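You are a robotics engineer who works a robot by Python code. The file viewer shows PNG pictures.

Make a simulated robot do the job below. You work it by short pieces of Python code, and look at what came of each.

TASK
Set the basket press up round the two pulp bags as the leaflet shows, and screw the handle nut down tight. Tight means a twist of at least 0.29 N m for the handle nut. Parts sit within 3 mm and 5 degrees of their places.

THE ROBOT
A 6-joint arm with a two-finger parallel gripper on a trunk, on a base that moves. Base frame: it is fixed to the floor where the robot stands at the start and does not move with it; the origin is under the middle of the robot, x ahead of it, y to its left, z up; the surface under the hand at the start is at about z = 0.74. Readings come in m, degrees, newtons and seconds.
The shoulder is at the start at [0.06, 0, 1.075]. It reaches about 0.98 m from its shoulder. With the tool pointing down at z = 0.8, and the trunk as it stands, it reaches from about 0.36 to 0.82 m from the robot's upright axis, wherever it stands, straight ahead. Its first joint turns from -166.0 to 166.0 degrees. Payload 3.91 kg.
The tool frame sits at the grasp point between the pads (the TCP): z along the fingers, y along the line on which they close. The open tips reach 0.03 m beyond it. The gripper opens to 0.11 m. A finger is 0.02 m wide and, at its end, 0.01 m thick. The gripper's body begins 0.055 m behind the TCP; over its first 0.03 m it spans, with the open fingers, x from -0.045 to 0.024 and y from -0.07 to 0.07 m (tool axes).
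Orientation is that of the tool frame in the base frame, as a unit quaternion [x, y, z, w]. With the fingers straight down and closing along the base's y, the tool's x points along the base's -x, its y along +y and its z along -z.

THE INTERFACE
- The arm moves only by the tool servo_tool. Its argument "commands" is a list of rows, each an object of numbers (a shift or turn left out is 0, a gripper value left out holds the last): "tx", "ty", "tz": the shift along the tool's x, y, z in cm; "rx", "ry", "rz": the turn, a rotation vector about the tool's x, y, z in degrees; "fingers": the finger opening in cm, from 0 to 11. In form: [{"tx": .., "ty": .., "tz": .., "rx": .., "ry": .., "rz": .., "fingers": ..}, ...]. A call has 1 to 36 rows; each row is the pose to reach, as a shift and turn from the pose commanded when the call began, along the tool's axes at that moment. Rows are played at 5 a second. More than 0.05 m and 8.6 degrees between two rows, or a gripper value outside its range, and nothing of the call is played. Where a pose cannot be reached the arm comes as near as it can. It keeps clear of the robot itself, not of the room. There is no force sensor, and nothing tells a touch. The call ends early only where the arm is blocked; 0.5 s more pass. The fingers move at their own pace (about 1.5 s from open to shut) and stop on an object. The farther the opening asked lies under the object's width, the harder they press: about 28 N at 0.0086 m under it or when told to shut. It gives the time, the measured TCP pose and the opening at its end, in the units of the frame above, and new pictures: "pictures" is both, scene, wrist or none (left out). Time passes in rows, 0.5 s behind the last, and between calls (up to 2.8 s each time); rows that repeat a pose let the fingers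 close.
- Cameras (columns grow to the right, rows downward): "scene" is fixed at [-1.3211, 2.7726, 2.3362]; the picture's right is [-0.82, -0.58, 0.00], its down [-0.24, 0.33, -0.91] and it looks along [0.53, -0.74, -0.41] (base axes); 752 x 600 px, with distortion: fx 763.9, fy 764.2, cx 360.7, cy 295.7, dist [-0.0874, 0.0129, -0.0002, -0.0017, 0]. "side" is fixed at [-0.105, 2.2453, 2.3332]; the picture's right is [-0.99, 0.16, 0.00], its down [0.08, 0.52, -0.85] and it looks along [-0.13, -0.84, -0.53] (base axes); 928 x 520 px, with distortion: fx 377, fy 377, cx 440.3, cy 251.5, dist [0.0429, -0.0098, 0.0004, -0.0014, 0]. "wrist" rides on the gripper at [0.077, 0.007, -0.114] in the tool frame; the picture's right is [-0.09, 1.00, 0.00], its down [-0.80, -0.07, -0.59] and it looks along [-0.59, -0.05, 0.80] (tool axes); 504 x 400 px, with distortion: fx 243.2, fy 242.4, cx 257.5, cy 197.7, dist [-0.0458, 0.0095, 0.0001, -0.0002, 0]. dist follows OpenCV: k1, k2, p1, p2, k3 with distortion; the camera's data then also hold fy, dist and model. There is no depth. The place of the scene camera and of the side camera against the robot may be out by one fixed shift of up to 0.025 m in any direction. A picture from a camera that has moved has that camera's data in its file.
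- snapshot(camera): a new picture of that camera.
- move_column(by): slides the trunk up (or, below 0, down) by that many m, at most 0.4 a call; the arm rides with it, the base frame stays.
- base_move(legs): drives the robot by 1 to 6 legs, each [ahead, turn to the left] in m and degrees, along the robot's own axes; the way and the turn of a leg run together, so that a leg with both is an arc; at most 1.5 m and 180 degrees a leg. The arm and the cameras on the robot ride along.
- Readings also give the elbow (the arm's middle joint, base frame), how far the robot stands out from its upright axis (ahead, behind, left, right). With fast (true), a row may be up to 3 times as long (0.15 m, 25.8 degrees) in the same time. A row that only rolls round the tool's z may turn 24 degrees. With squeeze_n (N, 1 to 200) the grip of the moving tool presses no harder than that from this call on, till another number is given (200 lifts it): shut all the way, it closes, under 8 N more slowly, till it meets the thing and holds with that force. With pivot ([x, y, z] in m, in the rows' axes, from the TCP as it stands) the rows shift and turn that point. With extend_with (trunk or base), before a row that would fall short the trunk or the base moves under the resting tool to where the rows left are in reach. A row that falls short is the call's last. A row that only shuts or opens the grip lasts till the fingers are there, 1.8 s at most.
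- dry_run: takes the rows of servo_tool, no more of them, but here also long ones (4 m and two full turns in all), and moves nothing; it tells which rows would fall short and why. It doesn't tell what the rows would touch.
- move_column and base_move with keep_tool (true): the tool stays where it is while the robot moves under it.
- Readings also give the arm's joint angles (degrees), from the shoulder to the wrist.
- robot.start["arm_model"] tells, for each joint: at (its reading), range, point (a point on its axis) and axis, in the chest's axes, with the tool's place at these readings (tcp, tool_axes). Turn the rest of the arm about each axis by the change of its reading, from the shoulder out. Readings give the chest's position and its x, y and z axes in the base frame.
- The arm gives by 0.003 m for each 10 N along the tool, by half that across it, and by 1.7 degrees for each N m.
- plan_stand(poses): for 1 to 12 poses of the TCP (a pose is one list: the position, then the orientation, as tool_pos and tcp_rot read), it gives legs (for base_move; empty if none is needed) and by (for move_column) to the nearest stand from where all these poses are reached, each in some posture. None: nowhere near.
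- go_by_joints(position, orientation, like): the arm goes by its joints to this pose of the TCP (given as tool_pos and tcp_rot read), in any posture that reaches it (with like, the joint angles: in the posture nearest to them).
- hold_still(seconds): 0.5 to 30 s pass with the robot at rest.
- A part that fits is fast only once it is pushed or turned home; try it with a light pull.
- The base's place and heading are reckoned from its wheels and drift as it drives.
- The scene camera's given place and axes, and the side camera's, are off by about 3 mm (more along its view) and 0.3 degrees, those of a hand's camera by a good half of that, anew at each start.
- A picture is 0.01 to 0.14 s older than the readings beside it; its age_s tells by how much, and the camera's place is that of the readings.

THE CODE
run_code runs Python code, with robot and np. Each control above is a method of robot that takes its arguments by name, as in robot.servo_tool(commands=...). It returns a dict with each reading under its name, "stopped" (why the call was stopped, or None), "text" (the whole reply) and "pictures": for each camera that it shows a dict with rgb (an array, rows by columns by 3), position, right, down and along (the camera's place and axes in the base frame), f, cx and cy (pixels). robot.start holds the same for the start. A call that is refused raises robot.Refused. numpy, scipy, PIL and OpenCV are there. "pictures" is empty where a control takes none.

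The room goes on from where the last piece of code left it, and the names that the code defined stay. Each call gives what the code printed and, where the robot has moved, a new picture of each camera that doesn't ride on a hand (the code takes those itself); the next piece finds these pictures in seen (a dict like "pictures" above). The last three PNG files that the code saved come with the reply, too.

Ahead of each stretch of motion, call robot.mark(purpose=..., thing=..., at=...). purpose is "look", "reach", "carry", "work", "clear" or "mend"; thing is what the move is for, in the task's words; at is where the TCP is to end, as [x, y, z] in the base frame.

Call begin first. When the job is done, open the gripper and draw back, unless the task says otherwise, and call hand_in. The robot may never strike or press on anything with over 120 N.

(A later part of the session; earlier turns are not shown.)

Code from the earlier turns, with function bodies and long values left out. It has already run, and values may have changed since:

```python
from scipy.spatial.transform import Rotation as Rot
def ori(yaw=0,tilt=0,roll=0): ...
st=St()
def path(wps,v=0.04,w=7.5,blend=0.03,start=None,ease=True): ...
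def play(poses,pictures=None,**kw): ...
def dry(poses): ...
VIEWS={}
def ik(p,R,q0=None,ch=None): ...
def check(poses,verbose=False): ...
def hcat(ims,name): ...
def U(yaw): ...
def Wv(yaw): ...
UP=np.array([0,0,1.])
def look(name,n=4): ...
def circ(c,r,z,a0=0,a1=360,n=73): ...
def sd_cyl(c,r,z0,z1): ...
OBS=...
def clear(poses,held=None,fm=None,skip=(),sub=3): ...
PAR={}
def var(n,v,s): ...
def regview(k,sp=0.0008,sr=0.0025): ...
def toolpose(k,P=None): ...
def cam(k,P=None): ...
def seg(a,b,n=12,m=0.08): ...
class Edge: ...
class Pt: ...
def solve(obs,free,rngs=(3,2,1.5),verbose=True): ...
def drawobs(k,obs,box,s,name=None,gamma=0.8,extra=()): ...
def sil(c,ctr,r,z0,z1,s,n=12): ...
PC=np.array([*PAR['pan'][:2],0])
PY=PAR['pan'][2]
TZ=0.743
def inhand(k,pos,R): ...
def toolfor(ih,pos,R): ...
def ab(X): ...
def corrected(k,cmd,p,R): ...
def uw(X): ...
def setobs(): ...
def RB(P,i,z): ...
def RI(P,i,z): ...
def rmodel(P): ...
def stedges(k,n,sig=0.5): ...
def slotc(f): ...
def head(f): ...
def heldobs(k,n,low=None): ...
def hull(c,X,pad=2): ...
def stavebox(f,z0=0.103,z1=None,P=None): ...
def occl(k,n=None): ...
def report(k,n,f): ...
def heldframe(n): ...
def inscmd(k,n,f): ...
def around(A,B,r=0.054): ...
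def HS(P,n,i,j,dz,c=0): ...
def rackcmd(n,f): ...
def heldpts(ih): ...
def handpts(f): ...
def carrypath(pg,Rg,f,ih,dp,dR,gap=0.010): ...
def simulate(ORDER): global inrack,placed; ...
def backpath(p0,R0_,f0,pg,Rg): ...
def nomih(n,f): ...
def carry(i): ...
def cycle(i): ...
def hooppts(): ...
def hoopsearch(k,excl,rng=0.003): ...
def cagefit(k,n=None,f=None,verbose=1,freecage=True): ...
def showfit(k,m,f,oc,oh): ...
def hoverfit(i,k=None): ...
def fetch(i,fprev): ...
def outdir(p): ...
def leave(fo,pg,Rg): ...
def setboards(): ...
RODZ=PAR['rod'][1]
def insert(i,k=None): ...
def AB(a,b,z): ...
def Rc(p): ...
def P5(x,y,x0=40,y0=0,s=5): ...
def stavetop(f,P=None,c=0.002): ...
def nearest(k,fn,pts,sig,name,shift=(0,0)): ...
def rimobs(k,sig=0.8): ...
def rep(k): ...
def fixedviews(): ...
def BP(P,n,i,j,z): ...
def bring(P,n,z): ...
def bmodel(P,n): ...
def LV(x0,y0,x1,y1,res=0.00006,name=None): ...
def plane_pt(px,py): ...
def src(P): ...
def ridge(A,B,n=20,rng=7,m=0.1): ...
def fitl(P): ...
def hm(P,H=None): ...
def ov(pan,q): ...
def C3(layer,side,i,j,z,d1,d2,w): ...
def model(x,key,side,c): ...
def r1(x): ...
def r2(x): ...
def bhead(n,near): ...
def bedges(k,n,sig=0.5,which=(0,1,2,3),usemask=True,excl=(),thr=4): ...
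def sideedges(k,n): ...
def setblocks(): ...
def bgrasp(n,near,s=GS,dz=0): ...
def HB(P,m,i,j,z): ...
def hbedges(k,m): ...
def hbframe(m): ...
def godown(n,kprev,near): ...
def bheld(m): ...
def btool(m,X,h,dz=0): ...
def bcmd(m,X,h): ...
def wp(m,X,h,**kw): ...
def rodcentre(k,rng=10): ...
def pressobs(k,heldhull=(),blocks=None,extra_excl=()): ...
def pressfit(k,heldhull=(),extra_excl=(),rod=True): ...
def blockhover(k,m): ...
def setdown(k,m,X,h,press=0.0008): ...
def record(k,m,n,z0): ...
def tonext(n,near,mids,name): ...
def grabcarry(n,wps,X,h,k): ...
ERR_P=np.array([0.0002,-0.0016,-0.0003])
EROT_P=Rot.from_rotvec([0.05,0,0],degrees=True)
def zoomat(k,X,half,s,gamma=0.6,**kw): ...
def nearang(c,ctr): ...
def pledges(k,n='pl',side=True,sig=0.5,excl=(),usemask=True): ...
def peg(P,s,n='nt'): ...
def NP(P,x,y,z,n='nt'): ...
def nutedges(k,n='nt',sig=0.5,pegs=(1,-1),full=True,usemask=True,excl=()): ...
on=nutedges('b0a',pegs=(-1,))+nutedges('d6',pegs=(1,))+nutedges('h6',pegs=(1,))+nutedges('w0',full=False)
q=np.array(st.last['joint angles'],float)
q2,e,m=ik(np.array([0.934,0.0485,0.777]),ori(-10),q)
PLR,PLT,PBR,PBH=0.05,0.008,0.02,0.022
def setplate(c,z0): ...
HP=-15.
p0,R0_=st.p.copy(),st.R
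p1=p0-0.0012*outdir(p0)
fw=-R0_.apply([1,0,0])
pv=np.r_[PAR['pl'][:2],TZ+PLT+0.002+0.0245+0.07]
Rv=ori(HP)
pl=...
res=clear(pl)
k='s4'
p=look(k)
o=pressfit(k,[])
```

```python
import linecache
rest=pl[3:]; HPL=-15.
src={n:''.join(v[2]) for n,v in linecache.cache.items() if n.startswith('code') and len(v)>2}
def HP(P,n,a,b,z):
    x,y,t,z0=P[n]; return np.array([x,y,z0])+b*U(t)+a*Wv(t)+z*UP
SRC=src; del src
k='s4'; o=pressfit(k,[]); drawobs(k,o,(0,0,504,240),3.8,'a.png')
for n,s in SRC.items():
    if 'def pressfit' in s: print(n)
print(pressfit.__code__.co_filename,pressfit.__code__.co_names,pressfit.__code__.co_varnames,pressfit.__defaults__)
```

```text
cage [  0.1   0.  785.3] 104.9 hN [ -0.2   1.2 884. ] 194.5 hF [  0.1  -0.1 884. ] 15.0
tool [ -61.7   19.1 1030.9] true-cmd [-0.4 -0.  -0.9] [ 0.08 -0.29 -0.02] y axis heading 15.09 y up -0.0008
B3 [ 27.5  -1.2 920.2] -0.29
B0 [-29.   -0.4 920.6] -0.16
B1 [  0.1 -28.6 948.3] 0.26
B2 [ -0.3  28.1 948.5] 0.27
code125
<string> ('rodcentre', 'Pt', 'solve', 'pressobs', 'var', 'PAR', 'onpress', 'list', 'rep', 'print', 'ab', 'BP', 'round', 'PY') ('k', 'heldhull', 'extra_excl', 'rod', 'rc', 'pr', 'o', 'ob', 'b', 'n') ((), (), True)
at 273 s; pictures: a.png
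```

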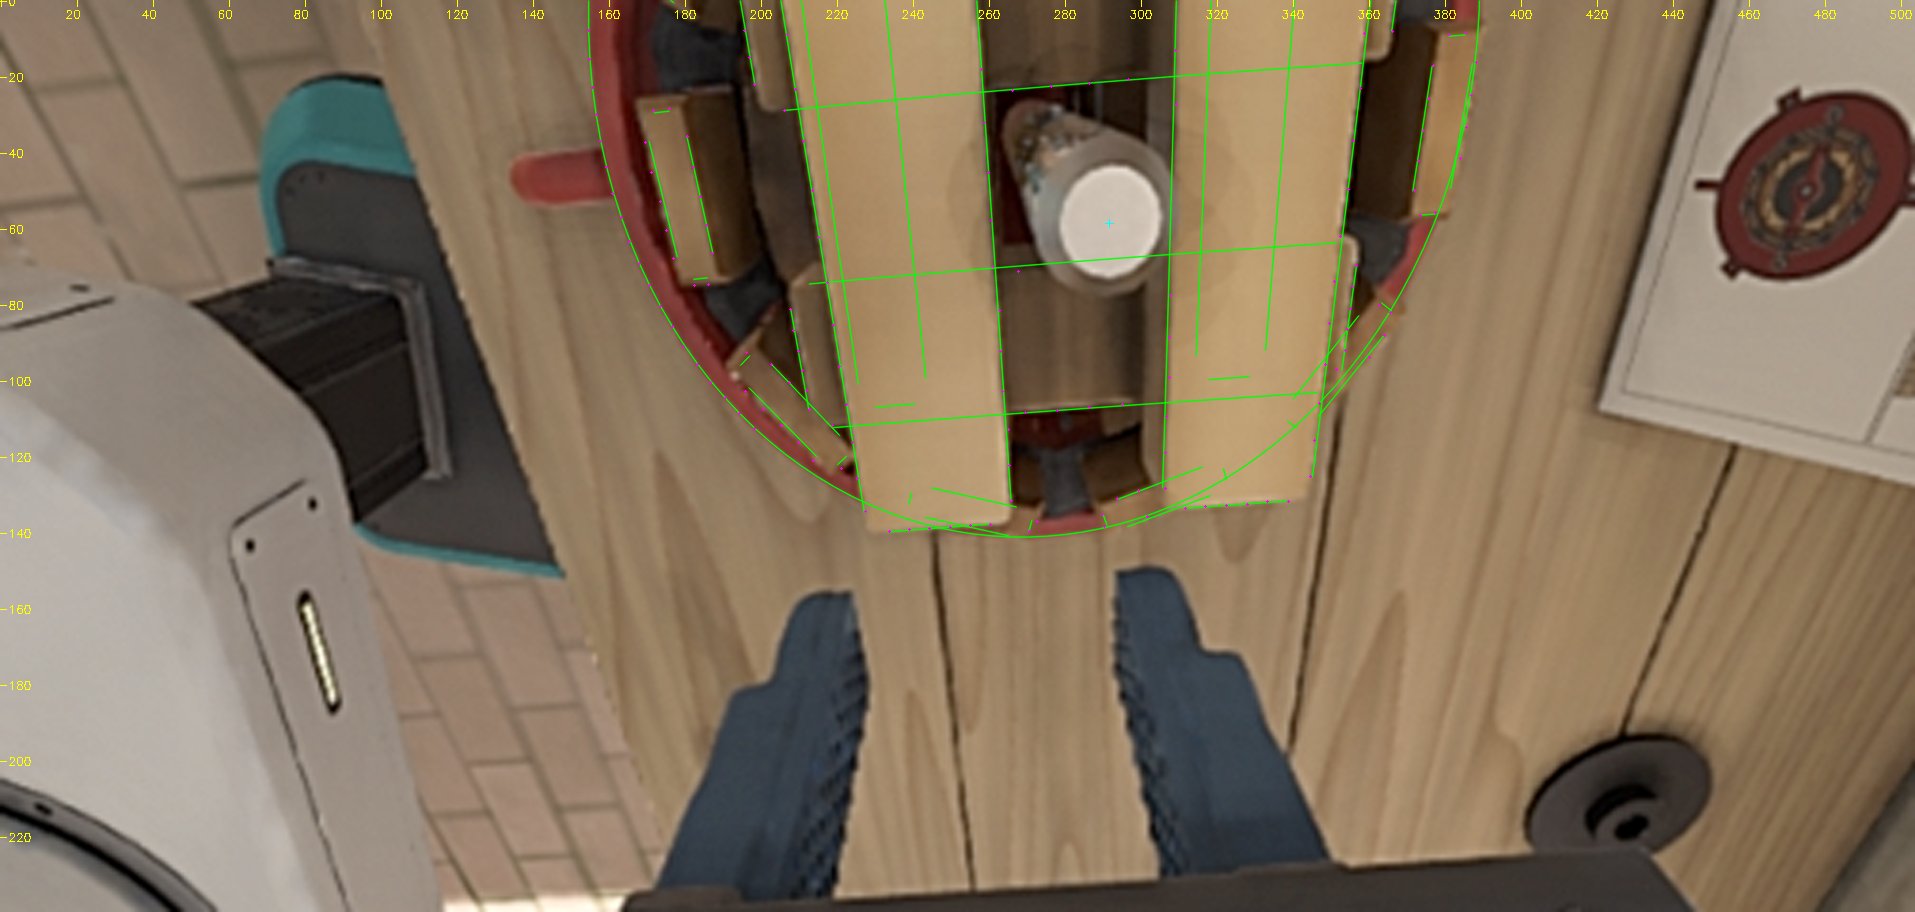

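```python
robot.mark(purpose='reach',thing='round plate',at=[float(PAR['pl'][0]),float(PAR['pl'][1]),0.7775])
play(rest)
k='pa'; p=look(k); p['open']=st.last['opening']; regview(k)
var('plg',[0.0497,0.008,0.02,0.022,0.0095],[0.0003,0.0003,0.0002,0.0003,0.0003]); var('pl',np.r_[PAR['pl'][:2],TZ],[0.004,0.004,0.0004])
op=pledges(k); solve(op,['pl'],rngs=(4,2)); solve(op,['pl','plg'],rngs=(2,1.5),verbose=2)
drawobs(k,op,(130,0,390,240),4,'a.png',gamma=0.6);
```

```text
t 276.4 pos [0.9321, 0.0466, 0.8482] err mm [-2.  -1.9  0.7] deg [ 0.1  -0.13  0.18] open 0.0549 j [-3.6, 66.6, 0.0, 52.4, 0.2, 60.9, 18.5] stopped None
pa cam-cmd mm [-1.  -0.8  0.4] deg [ 0.21 -0.03  0.  ]
pl [0.935  0.0475 0.7432] +- [0.0001 0.0001 0.0003]
pl [0.9351 0.0474 0.743 ] +- [0.0002 0.0001 0.0004]
plg [0.0496 0.0083 0.0201 0.0216 0.0098] +- [0.0001 0.0003 0.0001 0.0002 0.0001]
   pa rimfar 16 mean -0.10 rms 0.21
   pa hole 24 mean -0.03 rms 0.26
   pa bosstop 16 mean -0.17 rms 0.29
   pa bossfar 16 mean 0.04 rms 0.10
   pa bossfoot 12 mean 0.14 rms 0.28
   pa rimfoot 15 mean 0.24 rms 0.75
at 276 s; pictures: scene, side, a.png
```

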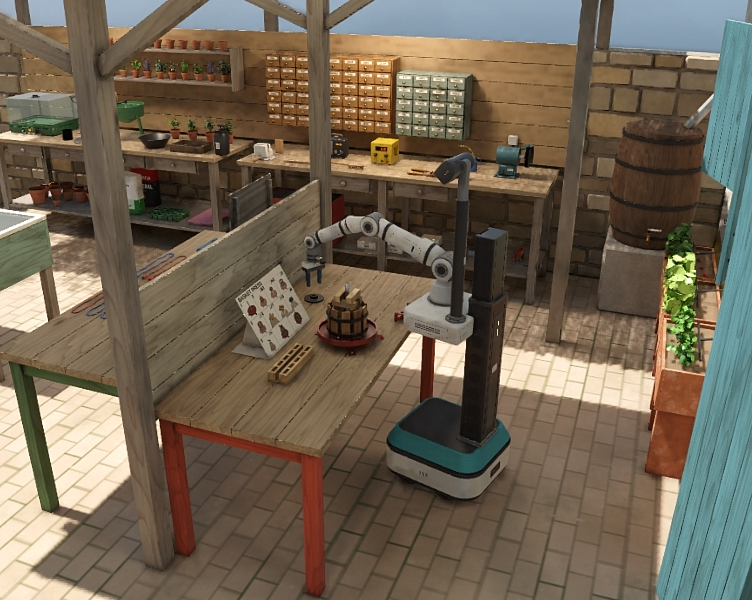

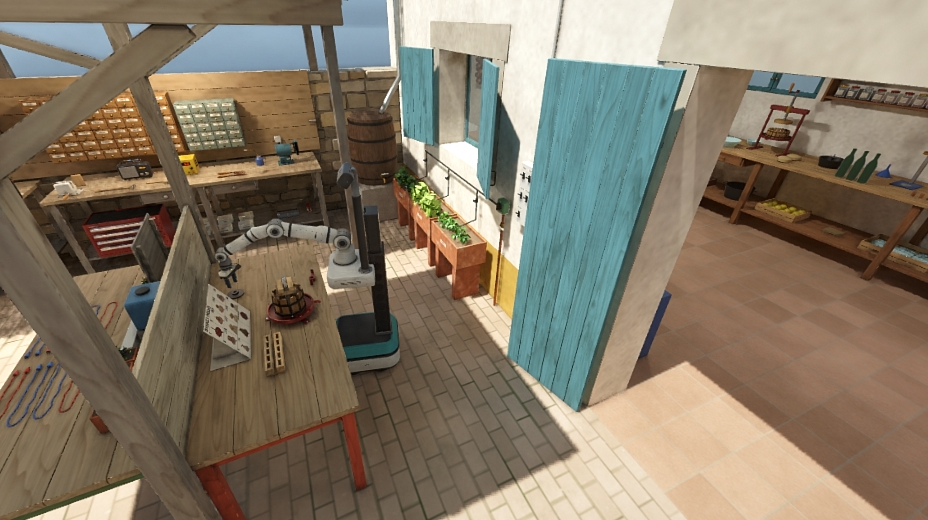

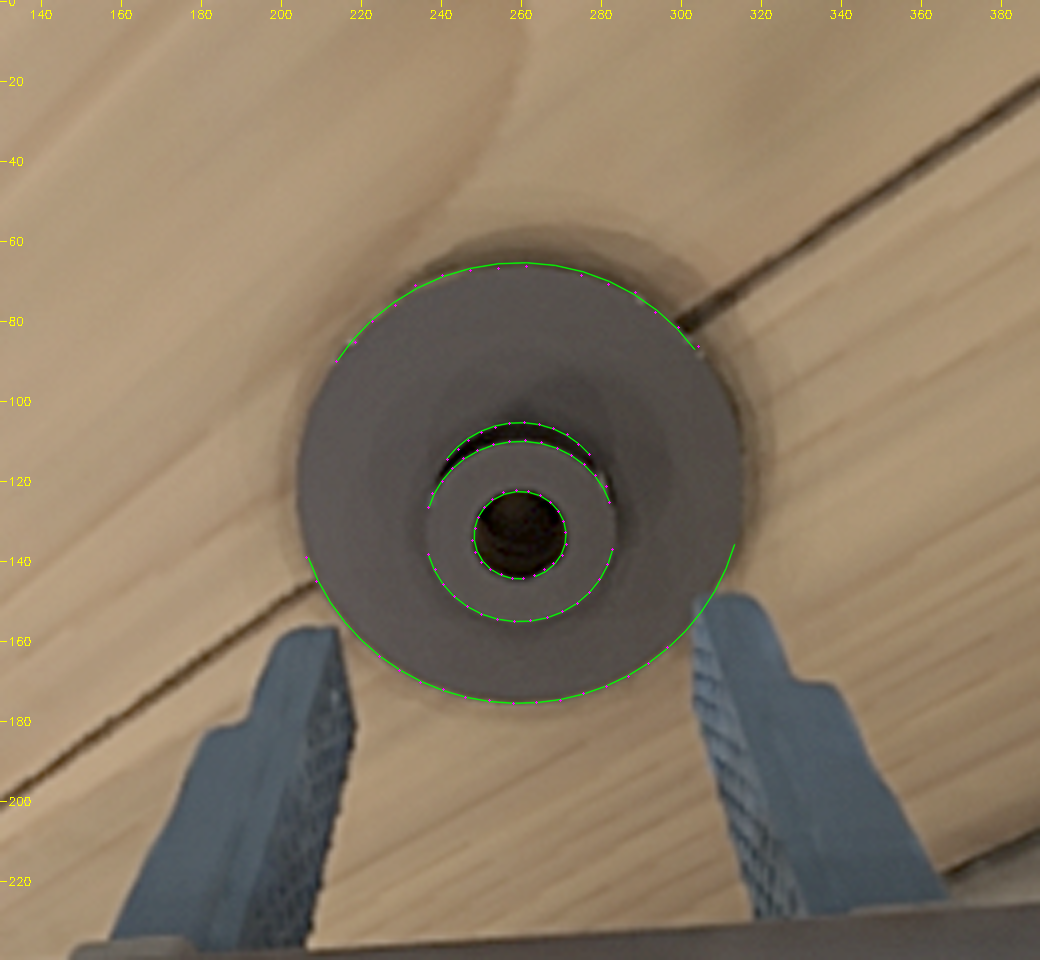

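```python
setplate(PAR['pl'].copy(),TZ)
pg,Rg=corrected('pa',VIEWS['pa']['cmd'],np.r_[PAR['pl'][:2],TZ+PLT+0.002+0.0245],ori(HPL))
pl=path([dict(p=pg+0.03*UP,R=Rg,v=0.03),dict(p=pg,v=0.018)]); check(pl); clear(pl); play(pl)
k='pb'; p=look(k); p['open']=st.last['opening']; p['cmd']=(st.p+toolpose('pa')[0]-VIEWS['pa']['cmd'][0],st.R); regview(k)
var('pl',PAR['pl'],[0.0003,0.0003,0.0002]); var('plg',[0.0497,0.008,0.02,0.0218,0.0097],0.0002)
op=pledges(k); solve(op,['v_'+k,'pl'],rngs=(4,2,1.5),verbose=2)
x,R=inhand(k,PAR['pl']+PBH*UP,ori(HPL)); print('boss top in hand',(x*1000).round(1),R.as_rotvec(degrees=True).round(2),'true-cmd',((toolpose(k)[0]-st.p)*1000).round(1))
drawobs(k,op,(130,0,390,240),4,'a.png',gamma=0.6);
```

```text
rows 5 margin 44.0 max joint step 2.3 end [-4. 74.  0. 49. -0. 58. 19.]
clear: fing/plate 1.5@4, fing/boss 6.9@4, fing/table 9.5@4
t 277.8 pos [0.9377, 0.0473, 0.7789] err mm [ 1.6 -1.   1.8] deg [ 0.19 -0.3   0.13] open 0.0551 j [-3.6, 74.1, 0.0, 48.0, 0.1, 57.7, 18.5] stopped None
pb cam-cmd mm [ 0.  -0.2  1.9] deg [ 0.31 -0.09 -0.01]
v_pb [ 0.001  -0.0002 -0.0006  0.0004  0.002   0.    ] +- [0.0003 0.0003 0.0003 0.0023 0.002  0.0025]
pl [0.935  0.0474 0.743 ] +- [0.0003 0.0003 0.0002]
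   pb rimfar 11 mean -0.14 rms 0.18
   pb hole 24 mean -0.09 rms 0.53
   pb bosstop 15 mean -0.03 rms 0.36
   pb bossfar 12 mean -0.14 rms 0.24
   pb bossfoot 12 mean 0.09 rms 0.25
   pb rimfoot 9 mean 0.08 rms 0.65
boss top in hand [ 2.3 -0.6 12.9] [ 0.07 -0.06 -0.02] true-cmd [ 1.2 -0.9  0.7]
at 278 s; pictures: scene, side, a.png
```

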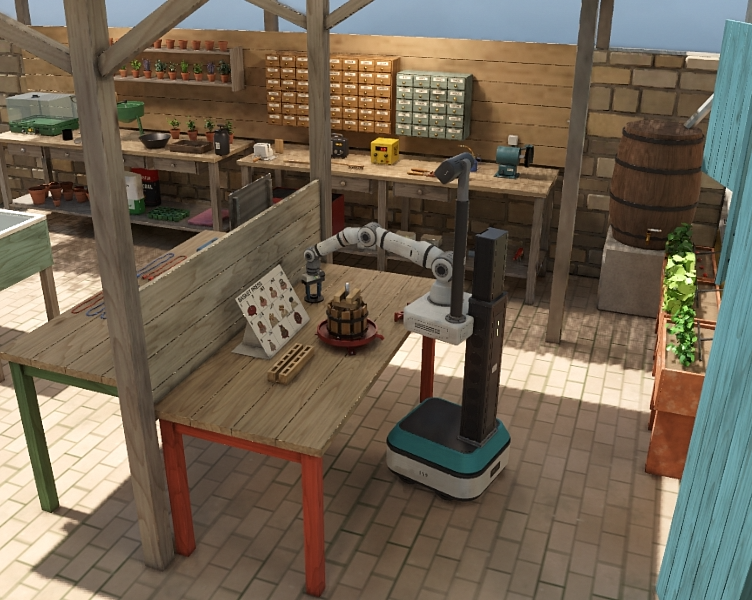

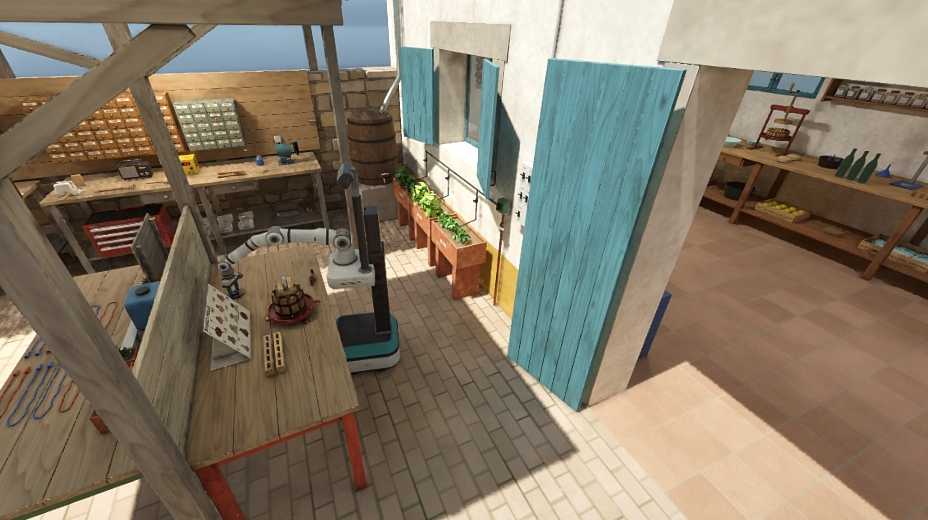

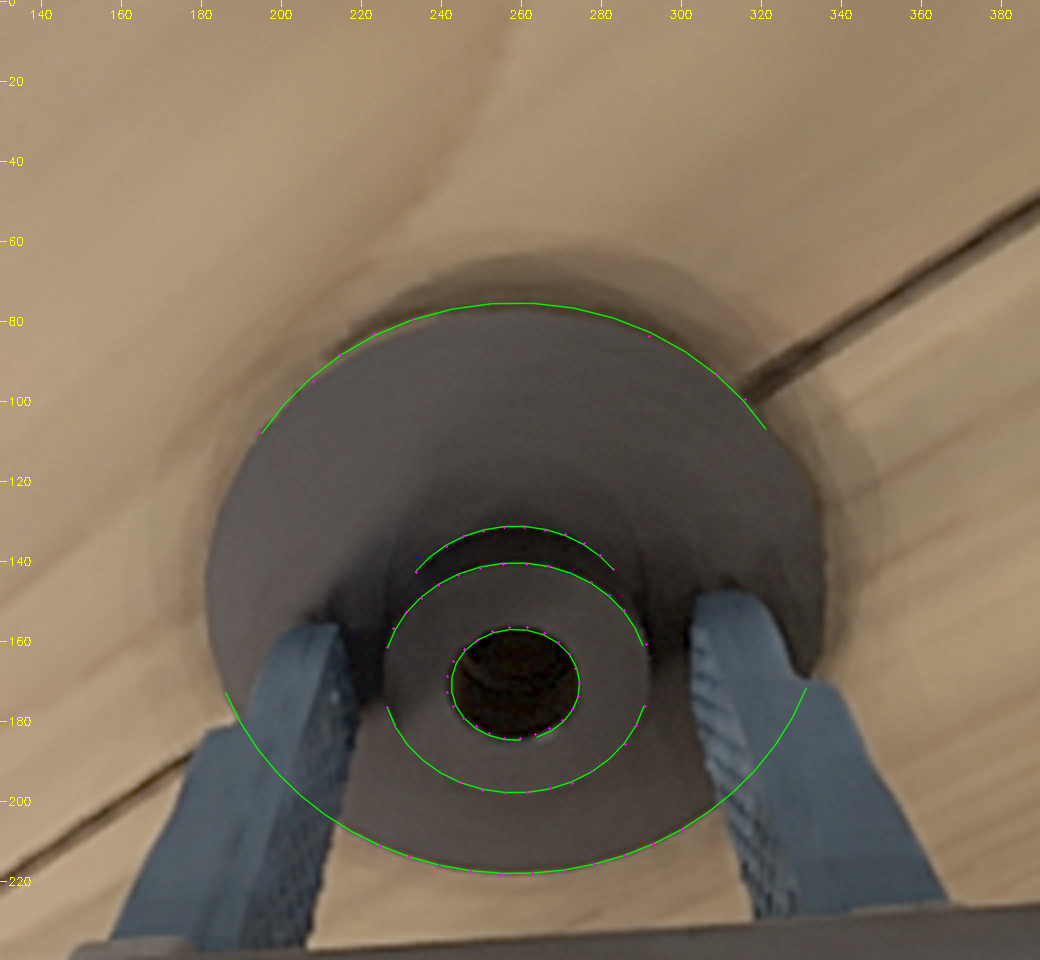

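```python
var('ihp',[x[0],0,x[2],0,0],[0.001,0.0005,0.001,0.6,0.3])   # boss top middle in the hand, tilts
def hpframe(P,m='ihp'): v=P[m]; return v[:3].copy(),Rot.from_rotvec(np.radians([v[4],v[3],0]))
def hcirc(P,m,r,d,a0=0,a1=360,n=37):
    o,R=hpframe(P,m); a=np.radians(np.linspace(a0,a1,n)); return o+R.apply(np.c_[r*np.cos(a),r*np.sin(a),np.full(n,d)])
def plheld(): return np.vstack([hcirc(PAR,'ihp',r,d) for r in(0.05,0.04,0.03,0.02,0.011) for d in(0.014,0.022)])
def pltool(X,h,m='ihp',H=PBH):
    o,R=hpframe(PAR,m); return toolfor((o,R),np.array(X)+UP*H,ori(h))
def plcmd(X,h,m='ihp',H=PBH): p,R=pltool(X,h,m,H); return p-ERR_P,EROT_P.inv()*R
del OBS['plate'],OBS['boss']
HQ=90.
p0,R0_=st.p.copy(),st.R; ph,Rh=plcmd(np.r_[PC[:2],RODZ+0.011],HQ); d=(ph-p0)*[1,1,0]; d/=np.linalg.norm(d)
pl=path([dict(p=p0+0.012*UP-0.001*outdir(p0),v=0.016),dict(p=p0+0.06*UP+0.008*d,v=0.036),dict(p=p0+0.20*UP+0.11*d,R=ori(20)),dict(p=ph+0.02*UP-0.17*d,R=ori(62)),dict(p=ph+0.022*UP-0.03*d,R=ori(HQ-3),v=0.04),dict(p=ph+0.012*UP-0.004*d,R=Rh,v=0.022),dict(p=ph,v=0.012)],start=(p0,R0_,0),v=0.043,w=8)
check(pl); res=clear(pl,held=plheld(),fm=4.0,skip=('table',)); dry(pl); assert min(v[0] for v in res.values())>0.006
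play([(p0,R0_,0)]); assert 0.036<st.last['opening']<0.042
robot.mark(purpose='carry',thing='round plate',at=[float(v) for v in pltool(np.r_[PC[:2],0.9765],HQ)[0]])
play(pl)
k='ph'; p=look(k); p['open']=st.last['opening']; p['cmd']=(st.p+ERR_P,st.R); regview(k,0.001)
def hpedges(k,m='ihp'):
    t='T:'+k
    return [Edge(t,lambda P,c:hcirc(P,m,0.0497,0.014,140,220,14),name='rimfar'),Edge(t,lambda P,c:hcirc(P,m,0.0497,0.022,-50,50,16),name='rimfoot'),
            Edge(t,lambda P,c:hcirc(P,m,0.0497,0.014,60,95,6),name='rimside'),Edge(t,lambda P,c:hcirc(P,m,0.0497,0.014,-95,-60,6),name='rimside'),
            Edge(t,lambda P,c:hcirc(P,m,0.0098,0,0,345,24),name='hole'),Edge(t,lambda P,c:hcirc(P,m,0.02,0,-60,60,14),name='bosstop'),Edge(t,lambda P,c:hcirc(P,m,0.02,0.014,-45,45,12),name='bossfoot')]
oh=hpedges(k); solve(oh,['ihp'],rngs=(4,2,1.5),verbose=2)
drawobs('T:'+k,oh,(0,0,504,240),3.8,'a.png',gamma=0.7);
```

```text
rows 19 margin 33.8 max joint step 6.7 end [-43.  13.   0. 113.  -0.  54. -47.]
clear: held/rod 11.3@18, fing/rod 24.1@18
every row is in reach
t 278.9 pos [0.9376, 0.0474, 0.779] err mm [ 1.5 -0.9  1.9] deg [ 0.07 -0.28  0.13] open 0.0394 j [-3.6, 74.2, 0.0, 47.9, 0.0, 57.7, 18.6] stopped None
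t 283.2 pos [0.5351, 0.3028, 1.0638] err mm [-1.6 -2.4 -2. ] deg [-0.03 -0.08 -0.08] open 0.0394 j [-42.9, 12.6, 0.0, 113.6, -0.1, 53.7, -47.1] stopped None
ph cam-cmd mm [-0.7 -1.9 -2.8] deg [-0.05 -0.04 -0.08]
ihp [ 0.0025 -0.0002  0.0127 -0.1768  0.0023] +- [0.0001 0.0001 0.0002 0.167  0.199 ]
   T:ph rimfar 9 mean -0.02 rms 0.24
   T:ph rimfoot 14 mean -0.07 rms 0.44
   T:ph rimside 6 mean 0.16 rms 0.22
   T:ph rimside 6 mean 0.06 rms 0.15
   T:ph hole 20 mean 0.22 rms 0.73
   T:ph bosstop 11 mean -0.04 rms 0.17
   T:ph bossfoot 11 mean -0.01 rms 0.48
at 283 s; pictures: scene, side, a.png
```

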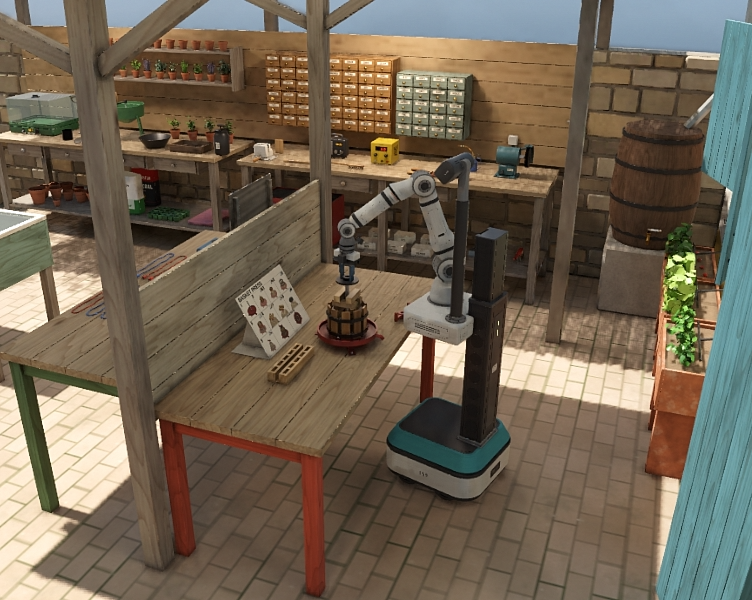

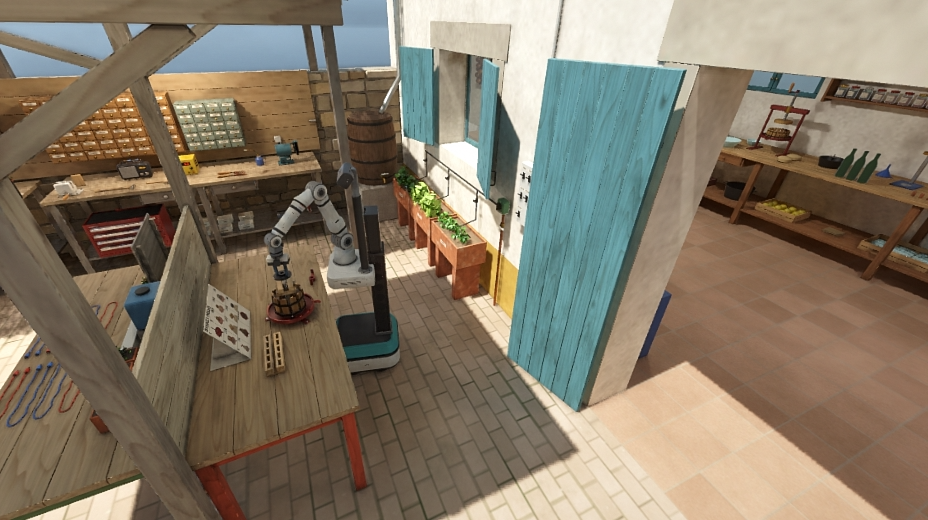

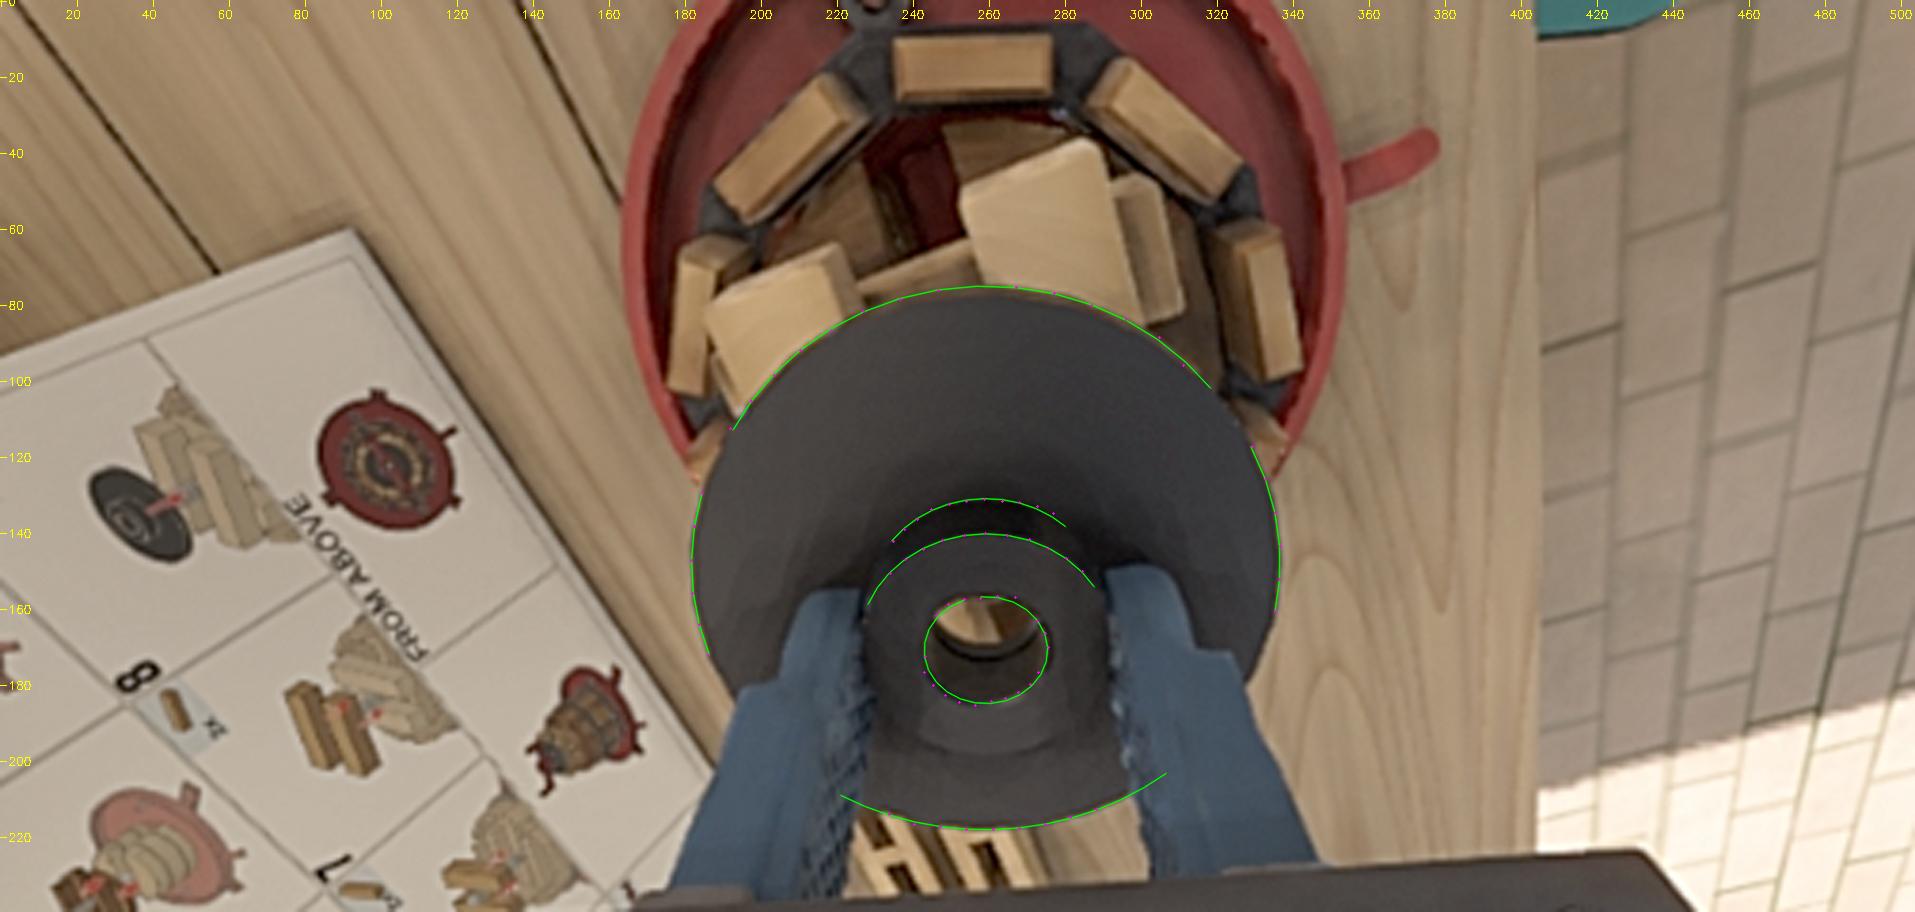

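```python
k='ph'; hh=[hull(cam('T:'+k),np.vstack([hcirc(PAR,'ihp',0.05,d) for d in(0.014,0.022)]),2)]
o=pressfit(k,hh,rod=False); pt,Rt=toolpose(k)
def footof(k,m='ihp',H=PBH):
    pt,Rt=toolpose(k); o_,R_=hpframe(PAR,m); X=pt+Rt.apply(o_+R_.apply([0,0,H])); n=(Rt*R_).apply([0,0,-1]); print('foot',ab(X),'xy',((X[:2]-PC[:2])*1000).round(1),'tilt',np.degrees(n[:2]).round(2)); return X
footof(k); drawobs(k,o,(140,0,380,200),6,'a.png',gamma=0.7,extra=[circ(PC,0.006,RODZ)]);
```

```text
cage [  0.2   0.1 785.3] 104.88 hN [ -0.2   1.2 884. ] 194.5 hF [  0.1  -0.1 884. ] 15.0
tool [   2.8   -0.  1063.6] true-cmd [-0.5 -1.1 -2.1] [-0.16 -0.09 -0.05] y axis heading 179.95 y up -0.0017
B3 [ 27.5  -1.2 920.2] -0.29
B0 [-30.9  -0.5 920.5] -0.07
B1 [ -0.7 -28.2 948.2] 0.49
B2 [ -1.4  28.3 948.5] 0.34
foot [   0.3    0.4 1028.9] xy [-0.4  0.2] tilt [-0.1   0.04]
at 283 s; pictures: a.png
```

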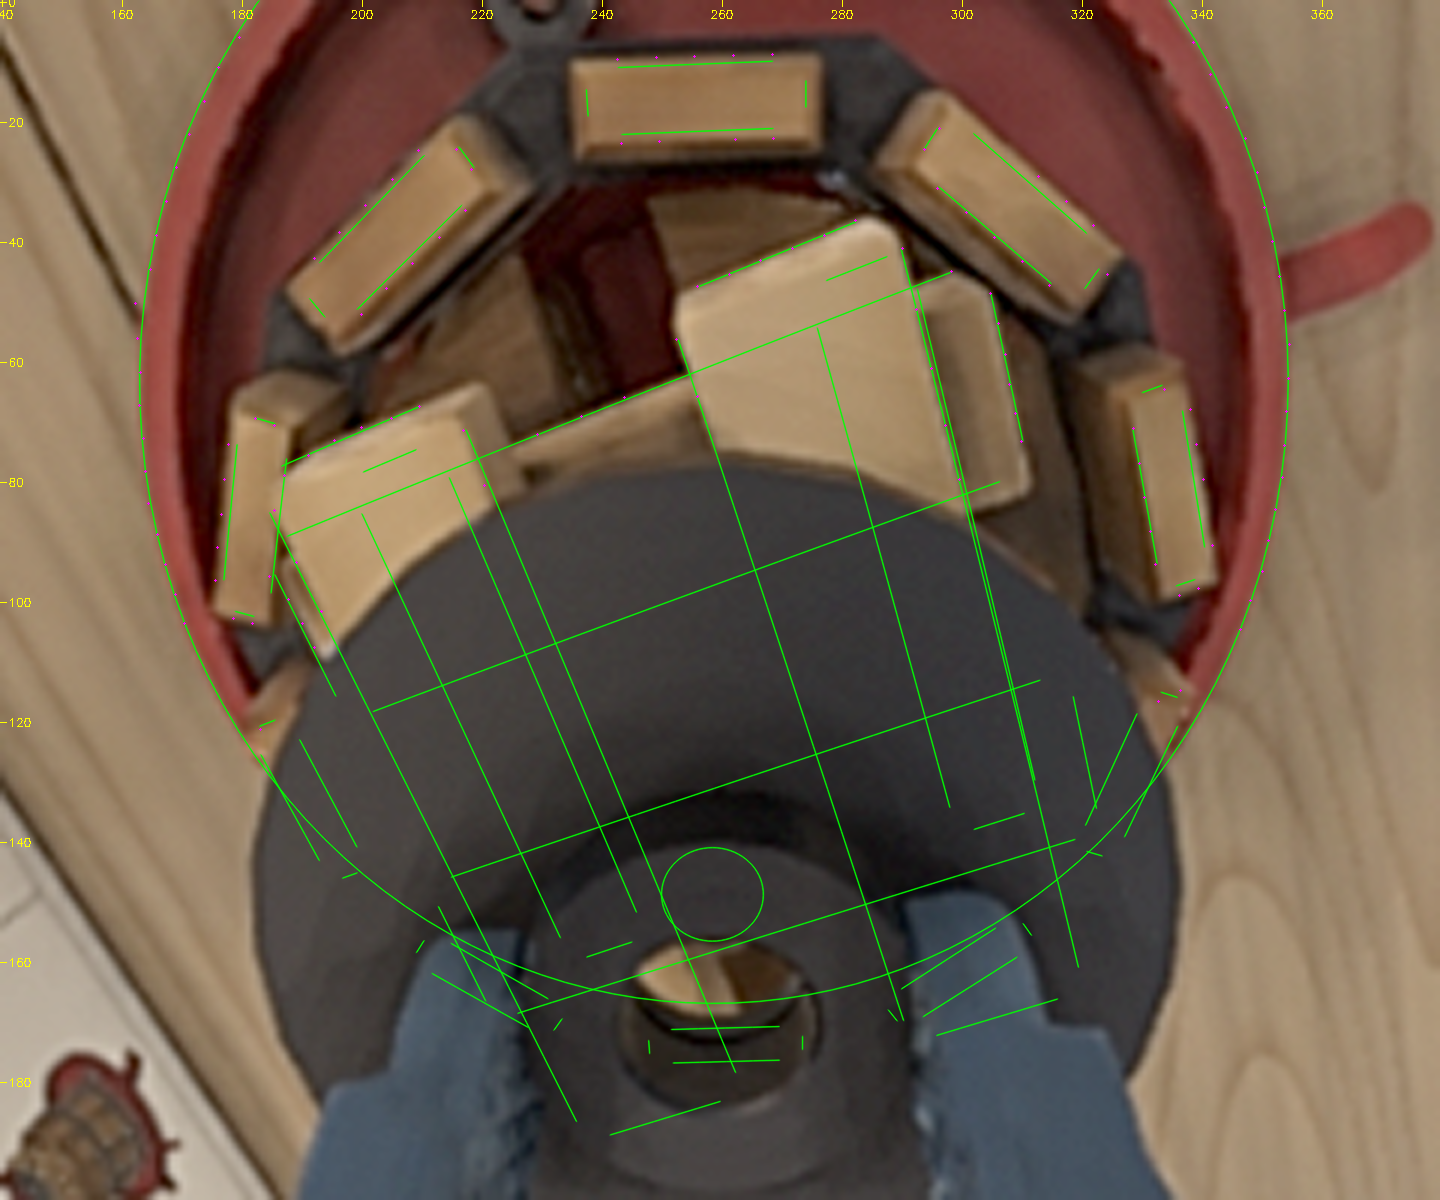

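```python
cmd=(st.p.copy(),st.R)
g=lambda z:(*corrected('ph',cmd,*pltool(AB(-0.0004,0,z),HQ)),0)
play([g(z) for z in (1.025,1.020,1.015,1.010,1.006)])
k='pi'; p=look(k); p['open']=st.last['opening']; p['cmd']=(st.p+toolpose('ph')[0]-cmd[0],st.R); regview(k,0.001)
var('ihp',PAR['ihp'],[0.0005,0.0005,0.0005,0.5,0.3]); oh=hpedges(k); solve(oh,['ihp'],rngs=(3,1.5))
o=pressfit(k,hh,rod=False); footof(k); drawobs(k,o,(140,0,380,230),5,'a.png',gamma=0.7,extra=[circ(PC,0.006,RODZ)]);
```

```text
t 284.4 pos [0.5365, 0.3041, 1.0418] err mm [-0.8 -0.5 -1.1] deg [ 0.01 -0.1  -0.13] open 0.0394 j [-42.7, 14.5, 0.0, 115.0, 0.1, 50.4, -47.3] stopped None
pi cam-cmd mm [ 0.1 -0.  -1.9] deg [-0.08 -0.01 -0.11]
ihp [ 0.0026 -0.0001  0.0125 -0.3605  0.1451] +- [0.0001 0.0001 0.0002 0.166  0.195 ]
cage [  0.2   0.  785.3] 104.82 hN [ -0.2   1.2 884. ] 194.5 hF [  0.1  -0.1 884. ] 15.0
tool [   2.6   -1.  1040.8] true-cmd [-0.  -0.6 -2. ] [-0.13 -0.11 -0.05] y axis heading 180.0 y up -0.0003
B3 [ 27.5  -1.2 920.2] -0.29
B0 [-31.6  -0.5 920.5] -0.05
B1 [ -1.3 -28.1 948.2] 0.63
B2 [ -2.   28.5 948.5] 0.33
foot [   0.    -0.6 1006.4] xy [0.5 0.2] tilt [-0.16 -0.21]
at 284 s; pictures: scene, side, a.png
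```

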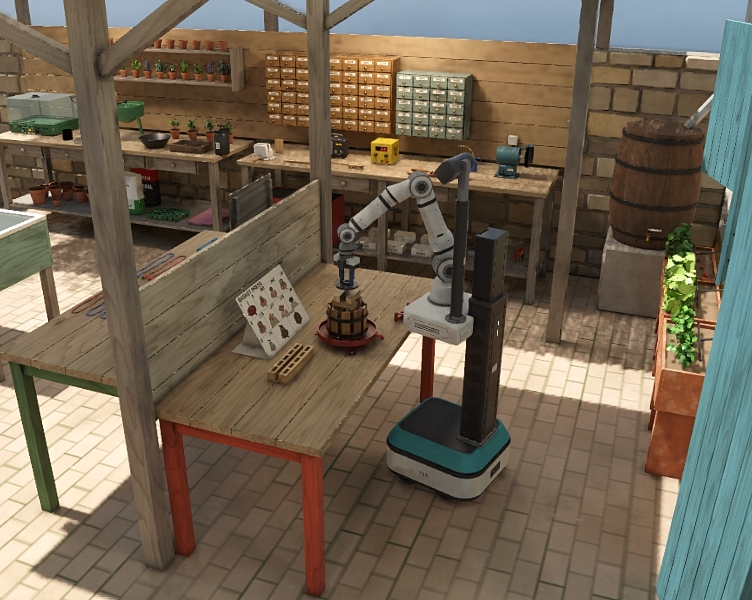

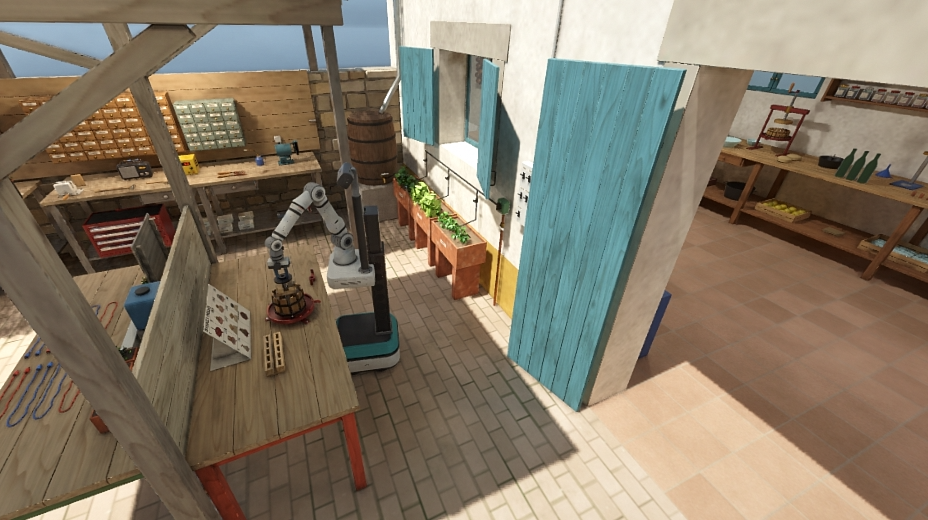

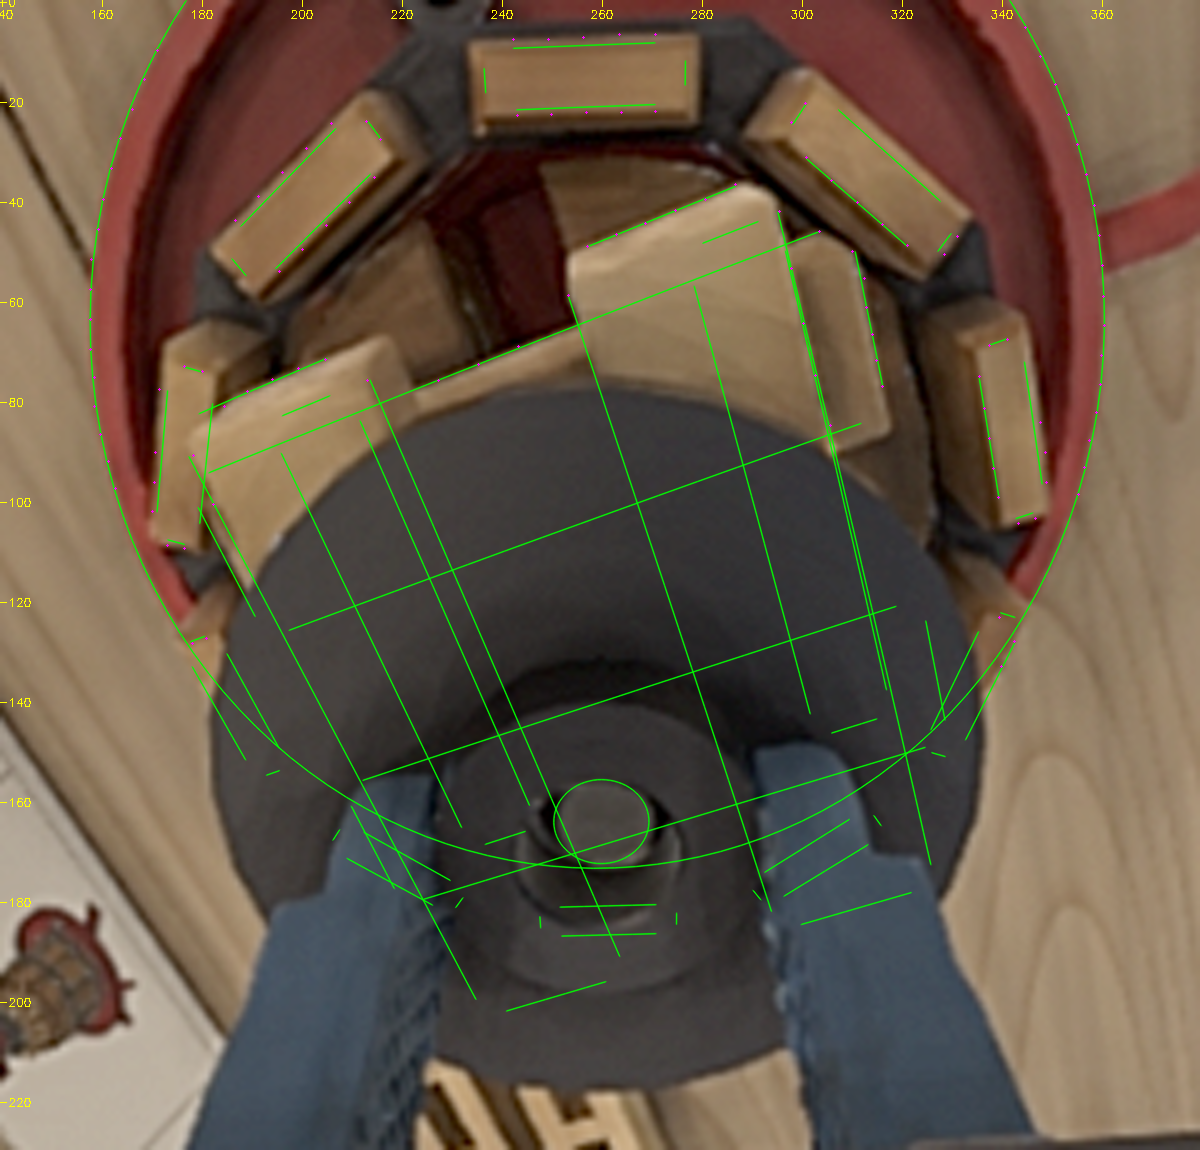

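```python
def setb(n,a,b,t,z0):
    X=AB(a/1000,b/1000,0); y=PAR[n][2]; base=PY+90*round((y-PY)/90); var(n,[X[0],X[1],base+t,z0],[0.0007,0.0007,0.6,0.0003])
setb('B3',27.6,-1.2,-0.2,0.9204); setb('B0',-29.0,-0.4,0,0.9206); setb('B1',0.1,-28.5,0.25,0.9484); setb('B2',-0.3,28.1,0.25,0.9485); setblocks()
play([g(z) for z in (1.0,0.992,0.985,0.980,0.977,0.9745)])
k='pd'; p=look(k); p['open']=st.last['opening']; p['cmd']=(st.p+toolpose('ph')[0]-cmd[0]+0.002*UP,st.R); regview(k,0.001)
var('ihp',PAR['ihp'],[0.0005,0.0005,0.0005,0.5,0.3]); oh=hpedges(k); solve(oh,['ihp'],rngs=(3,1.5))
s=SRC['code125']; print(s[s.index('def pressfit'):][:1500])
drawobs('T:'+k,oh,(140,0,380,230),5,'a.png',gamma=0.7);
```

```text
t 285.9 pos [0.5371, 0.3043, 1.0102] err mm [-0.3 -0.5 -0.9] deg [ 0.36 -0.24  0.03] open 0.0394 j [-42.7, 17.1, 0.0, 117.1, 0.2, 45.6, -47.4] stopped None
pd cam-cmd mm [-0.3  0.3 -0.4] deg [ 0.34 -0.24 -0.11]
ihp [ 0.0027 -0.0001  0.0123 -0.125   0.145 ] +- [0.0001 0.0001 0.0002 0.1675 0.1981]
at 286 s; pictures: scene, side, a.png
```

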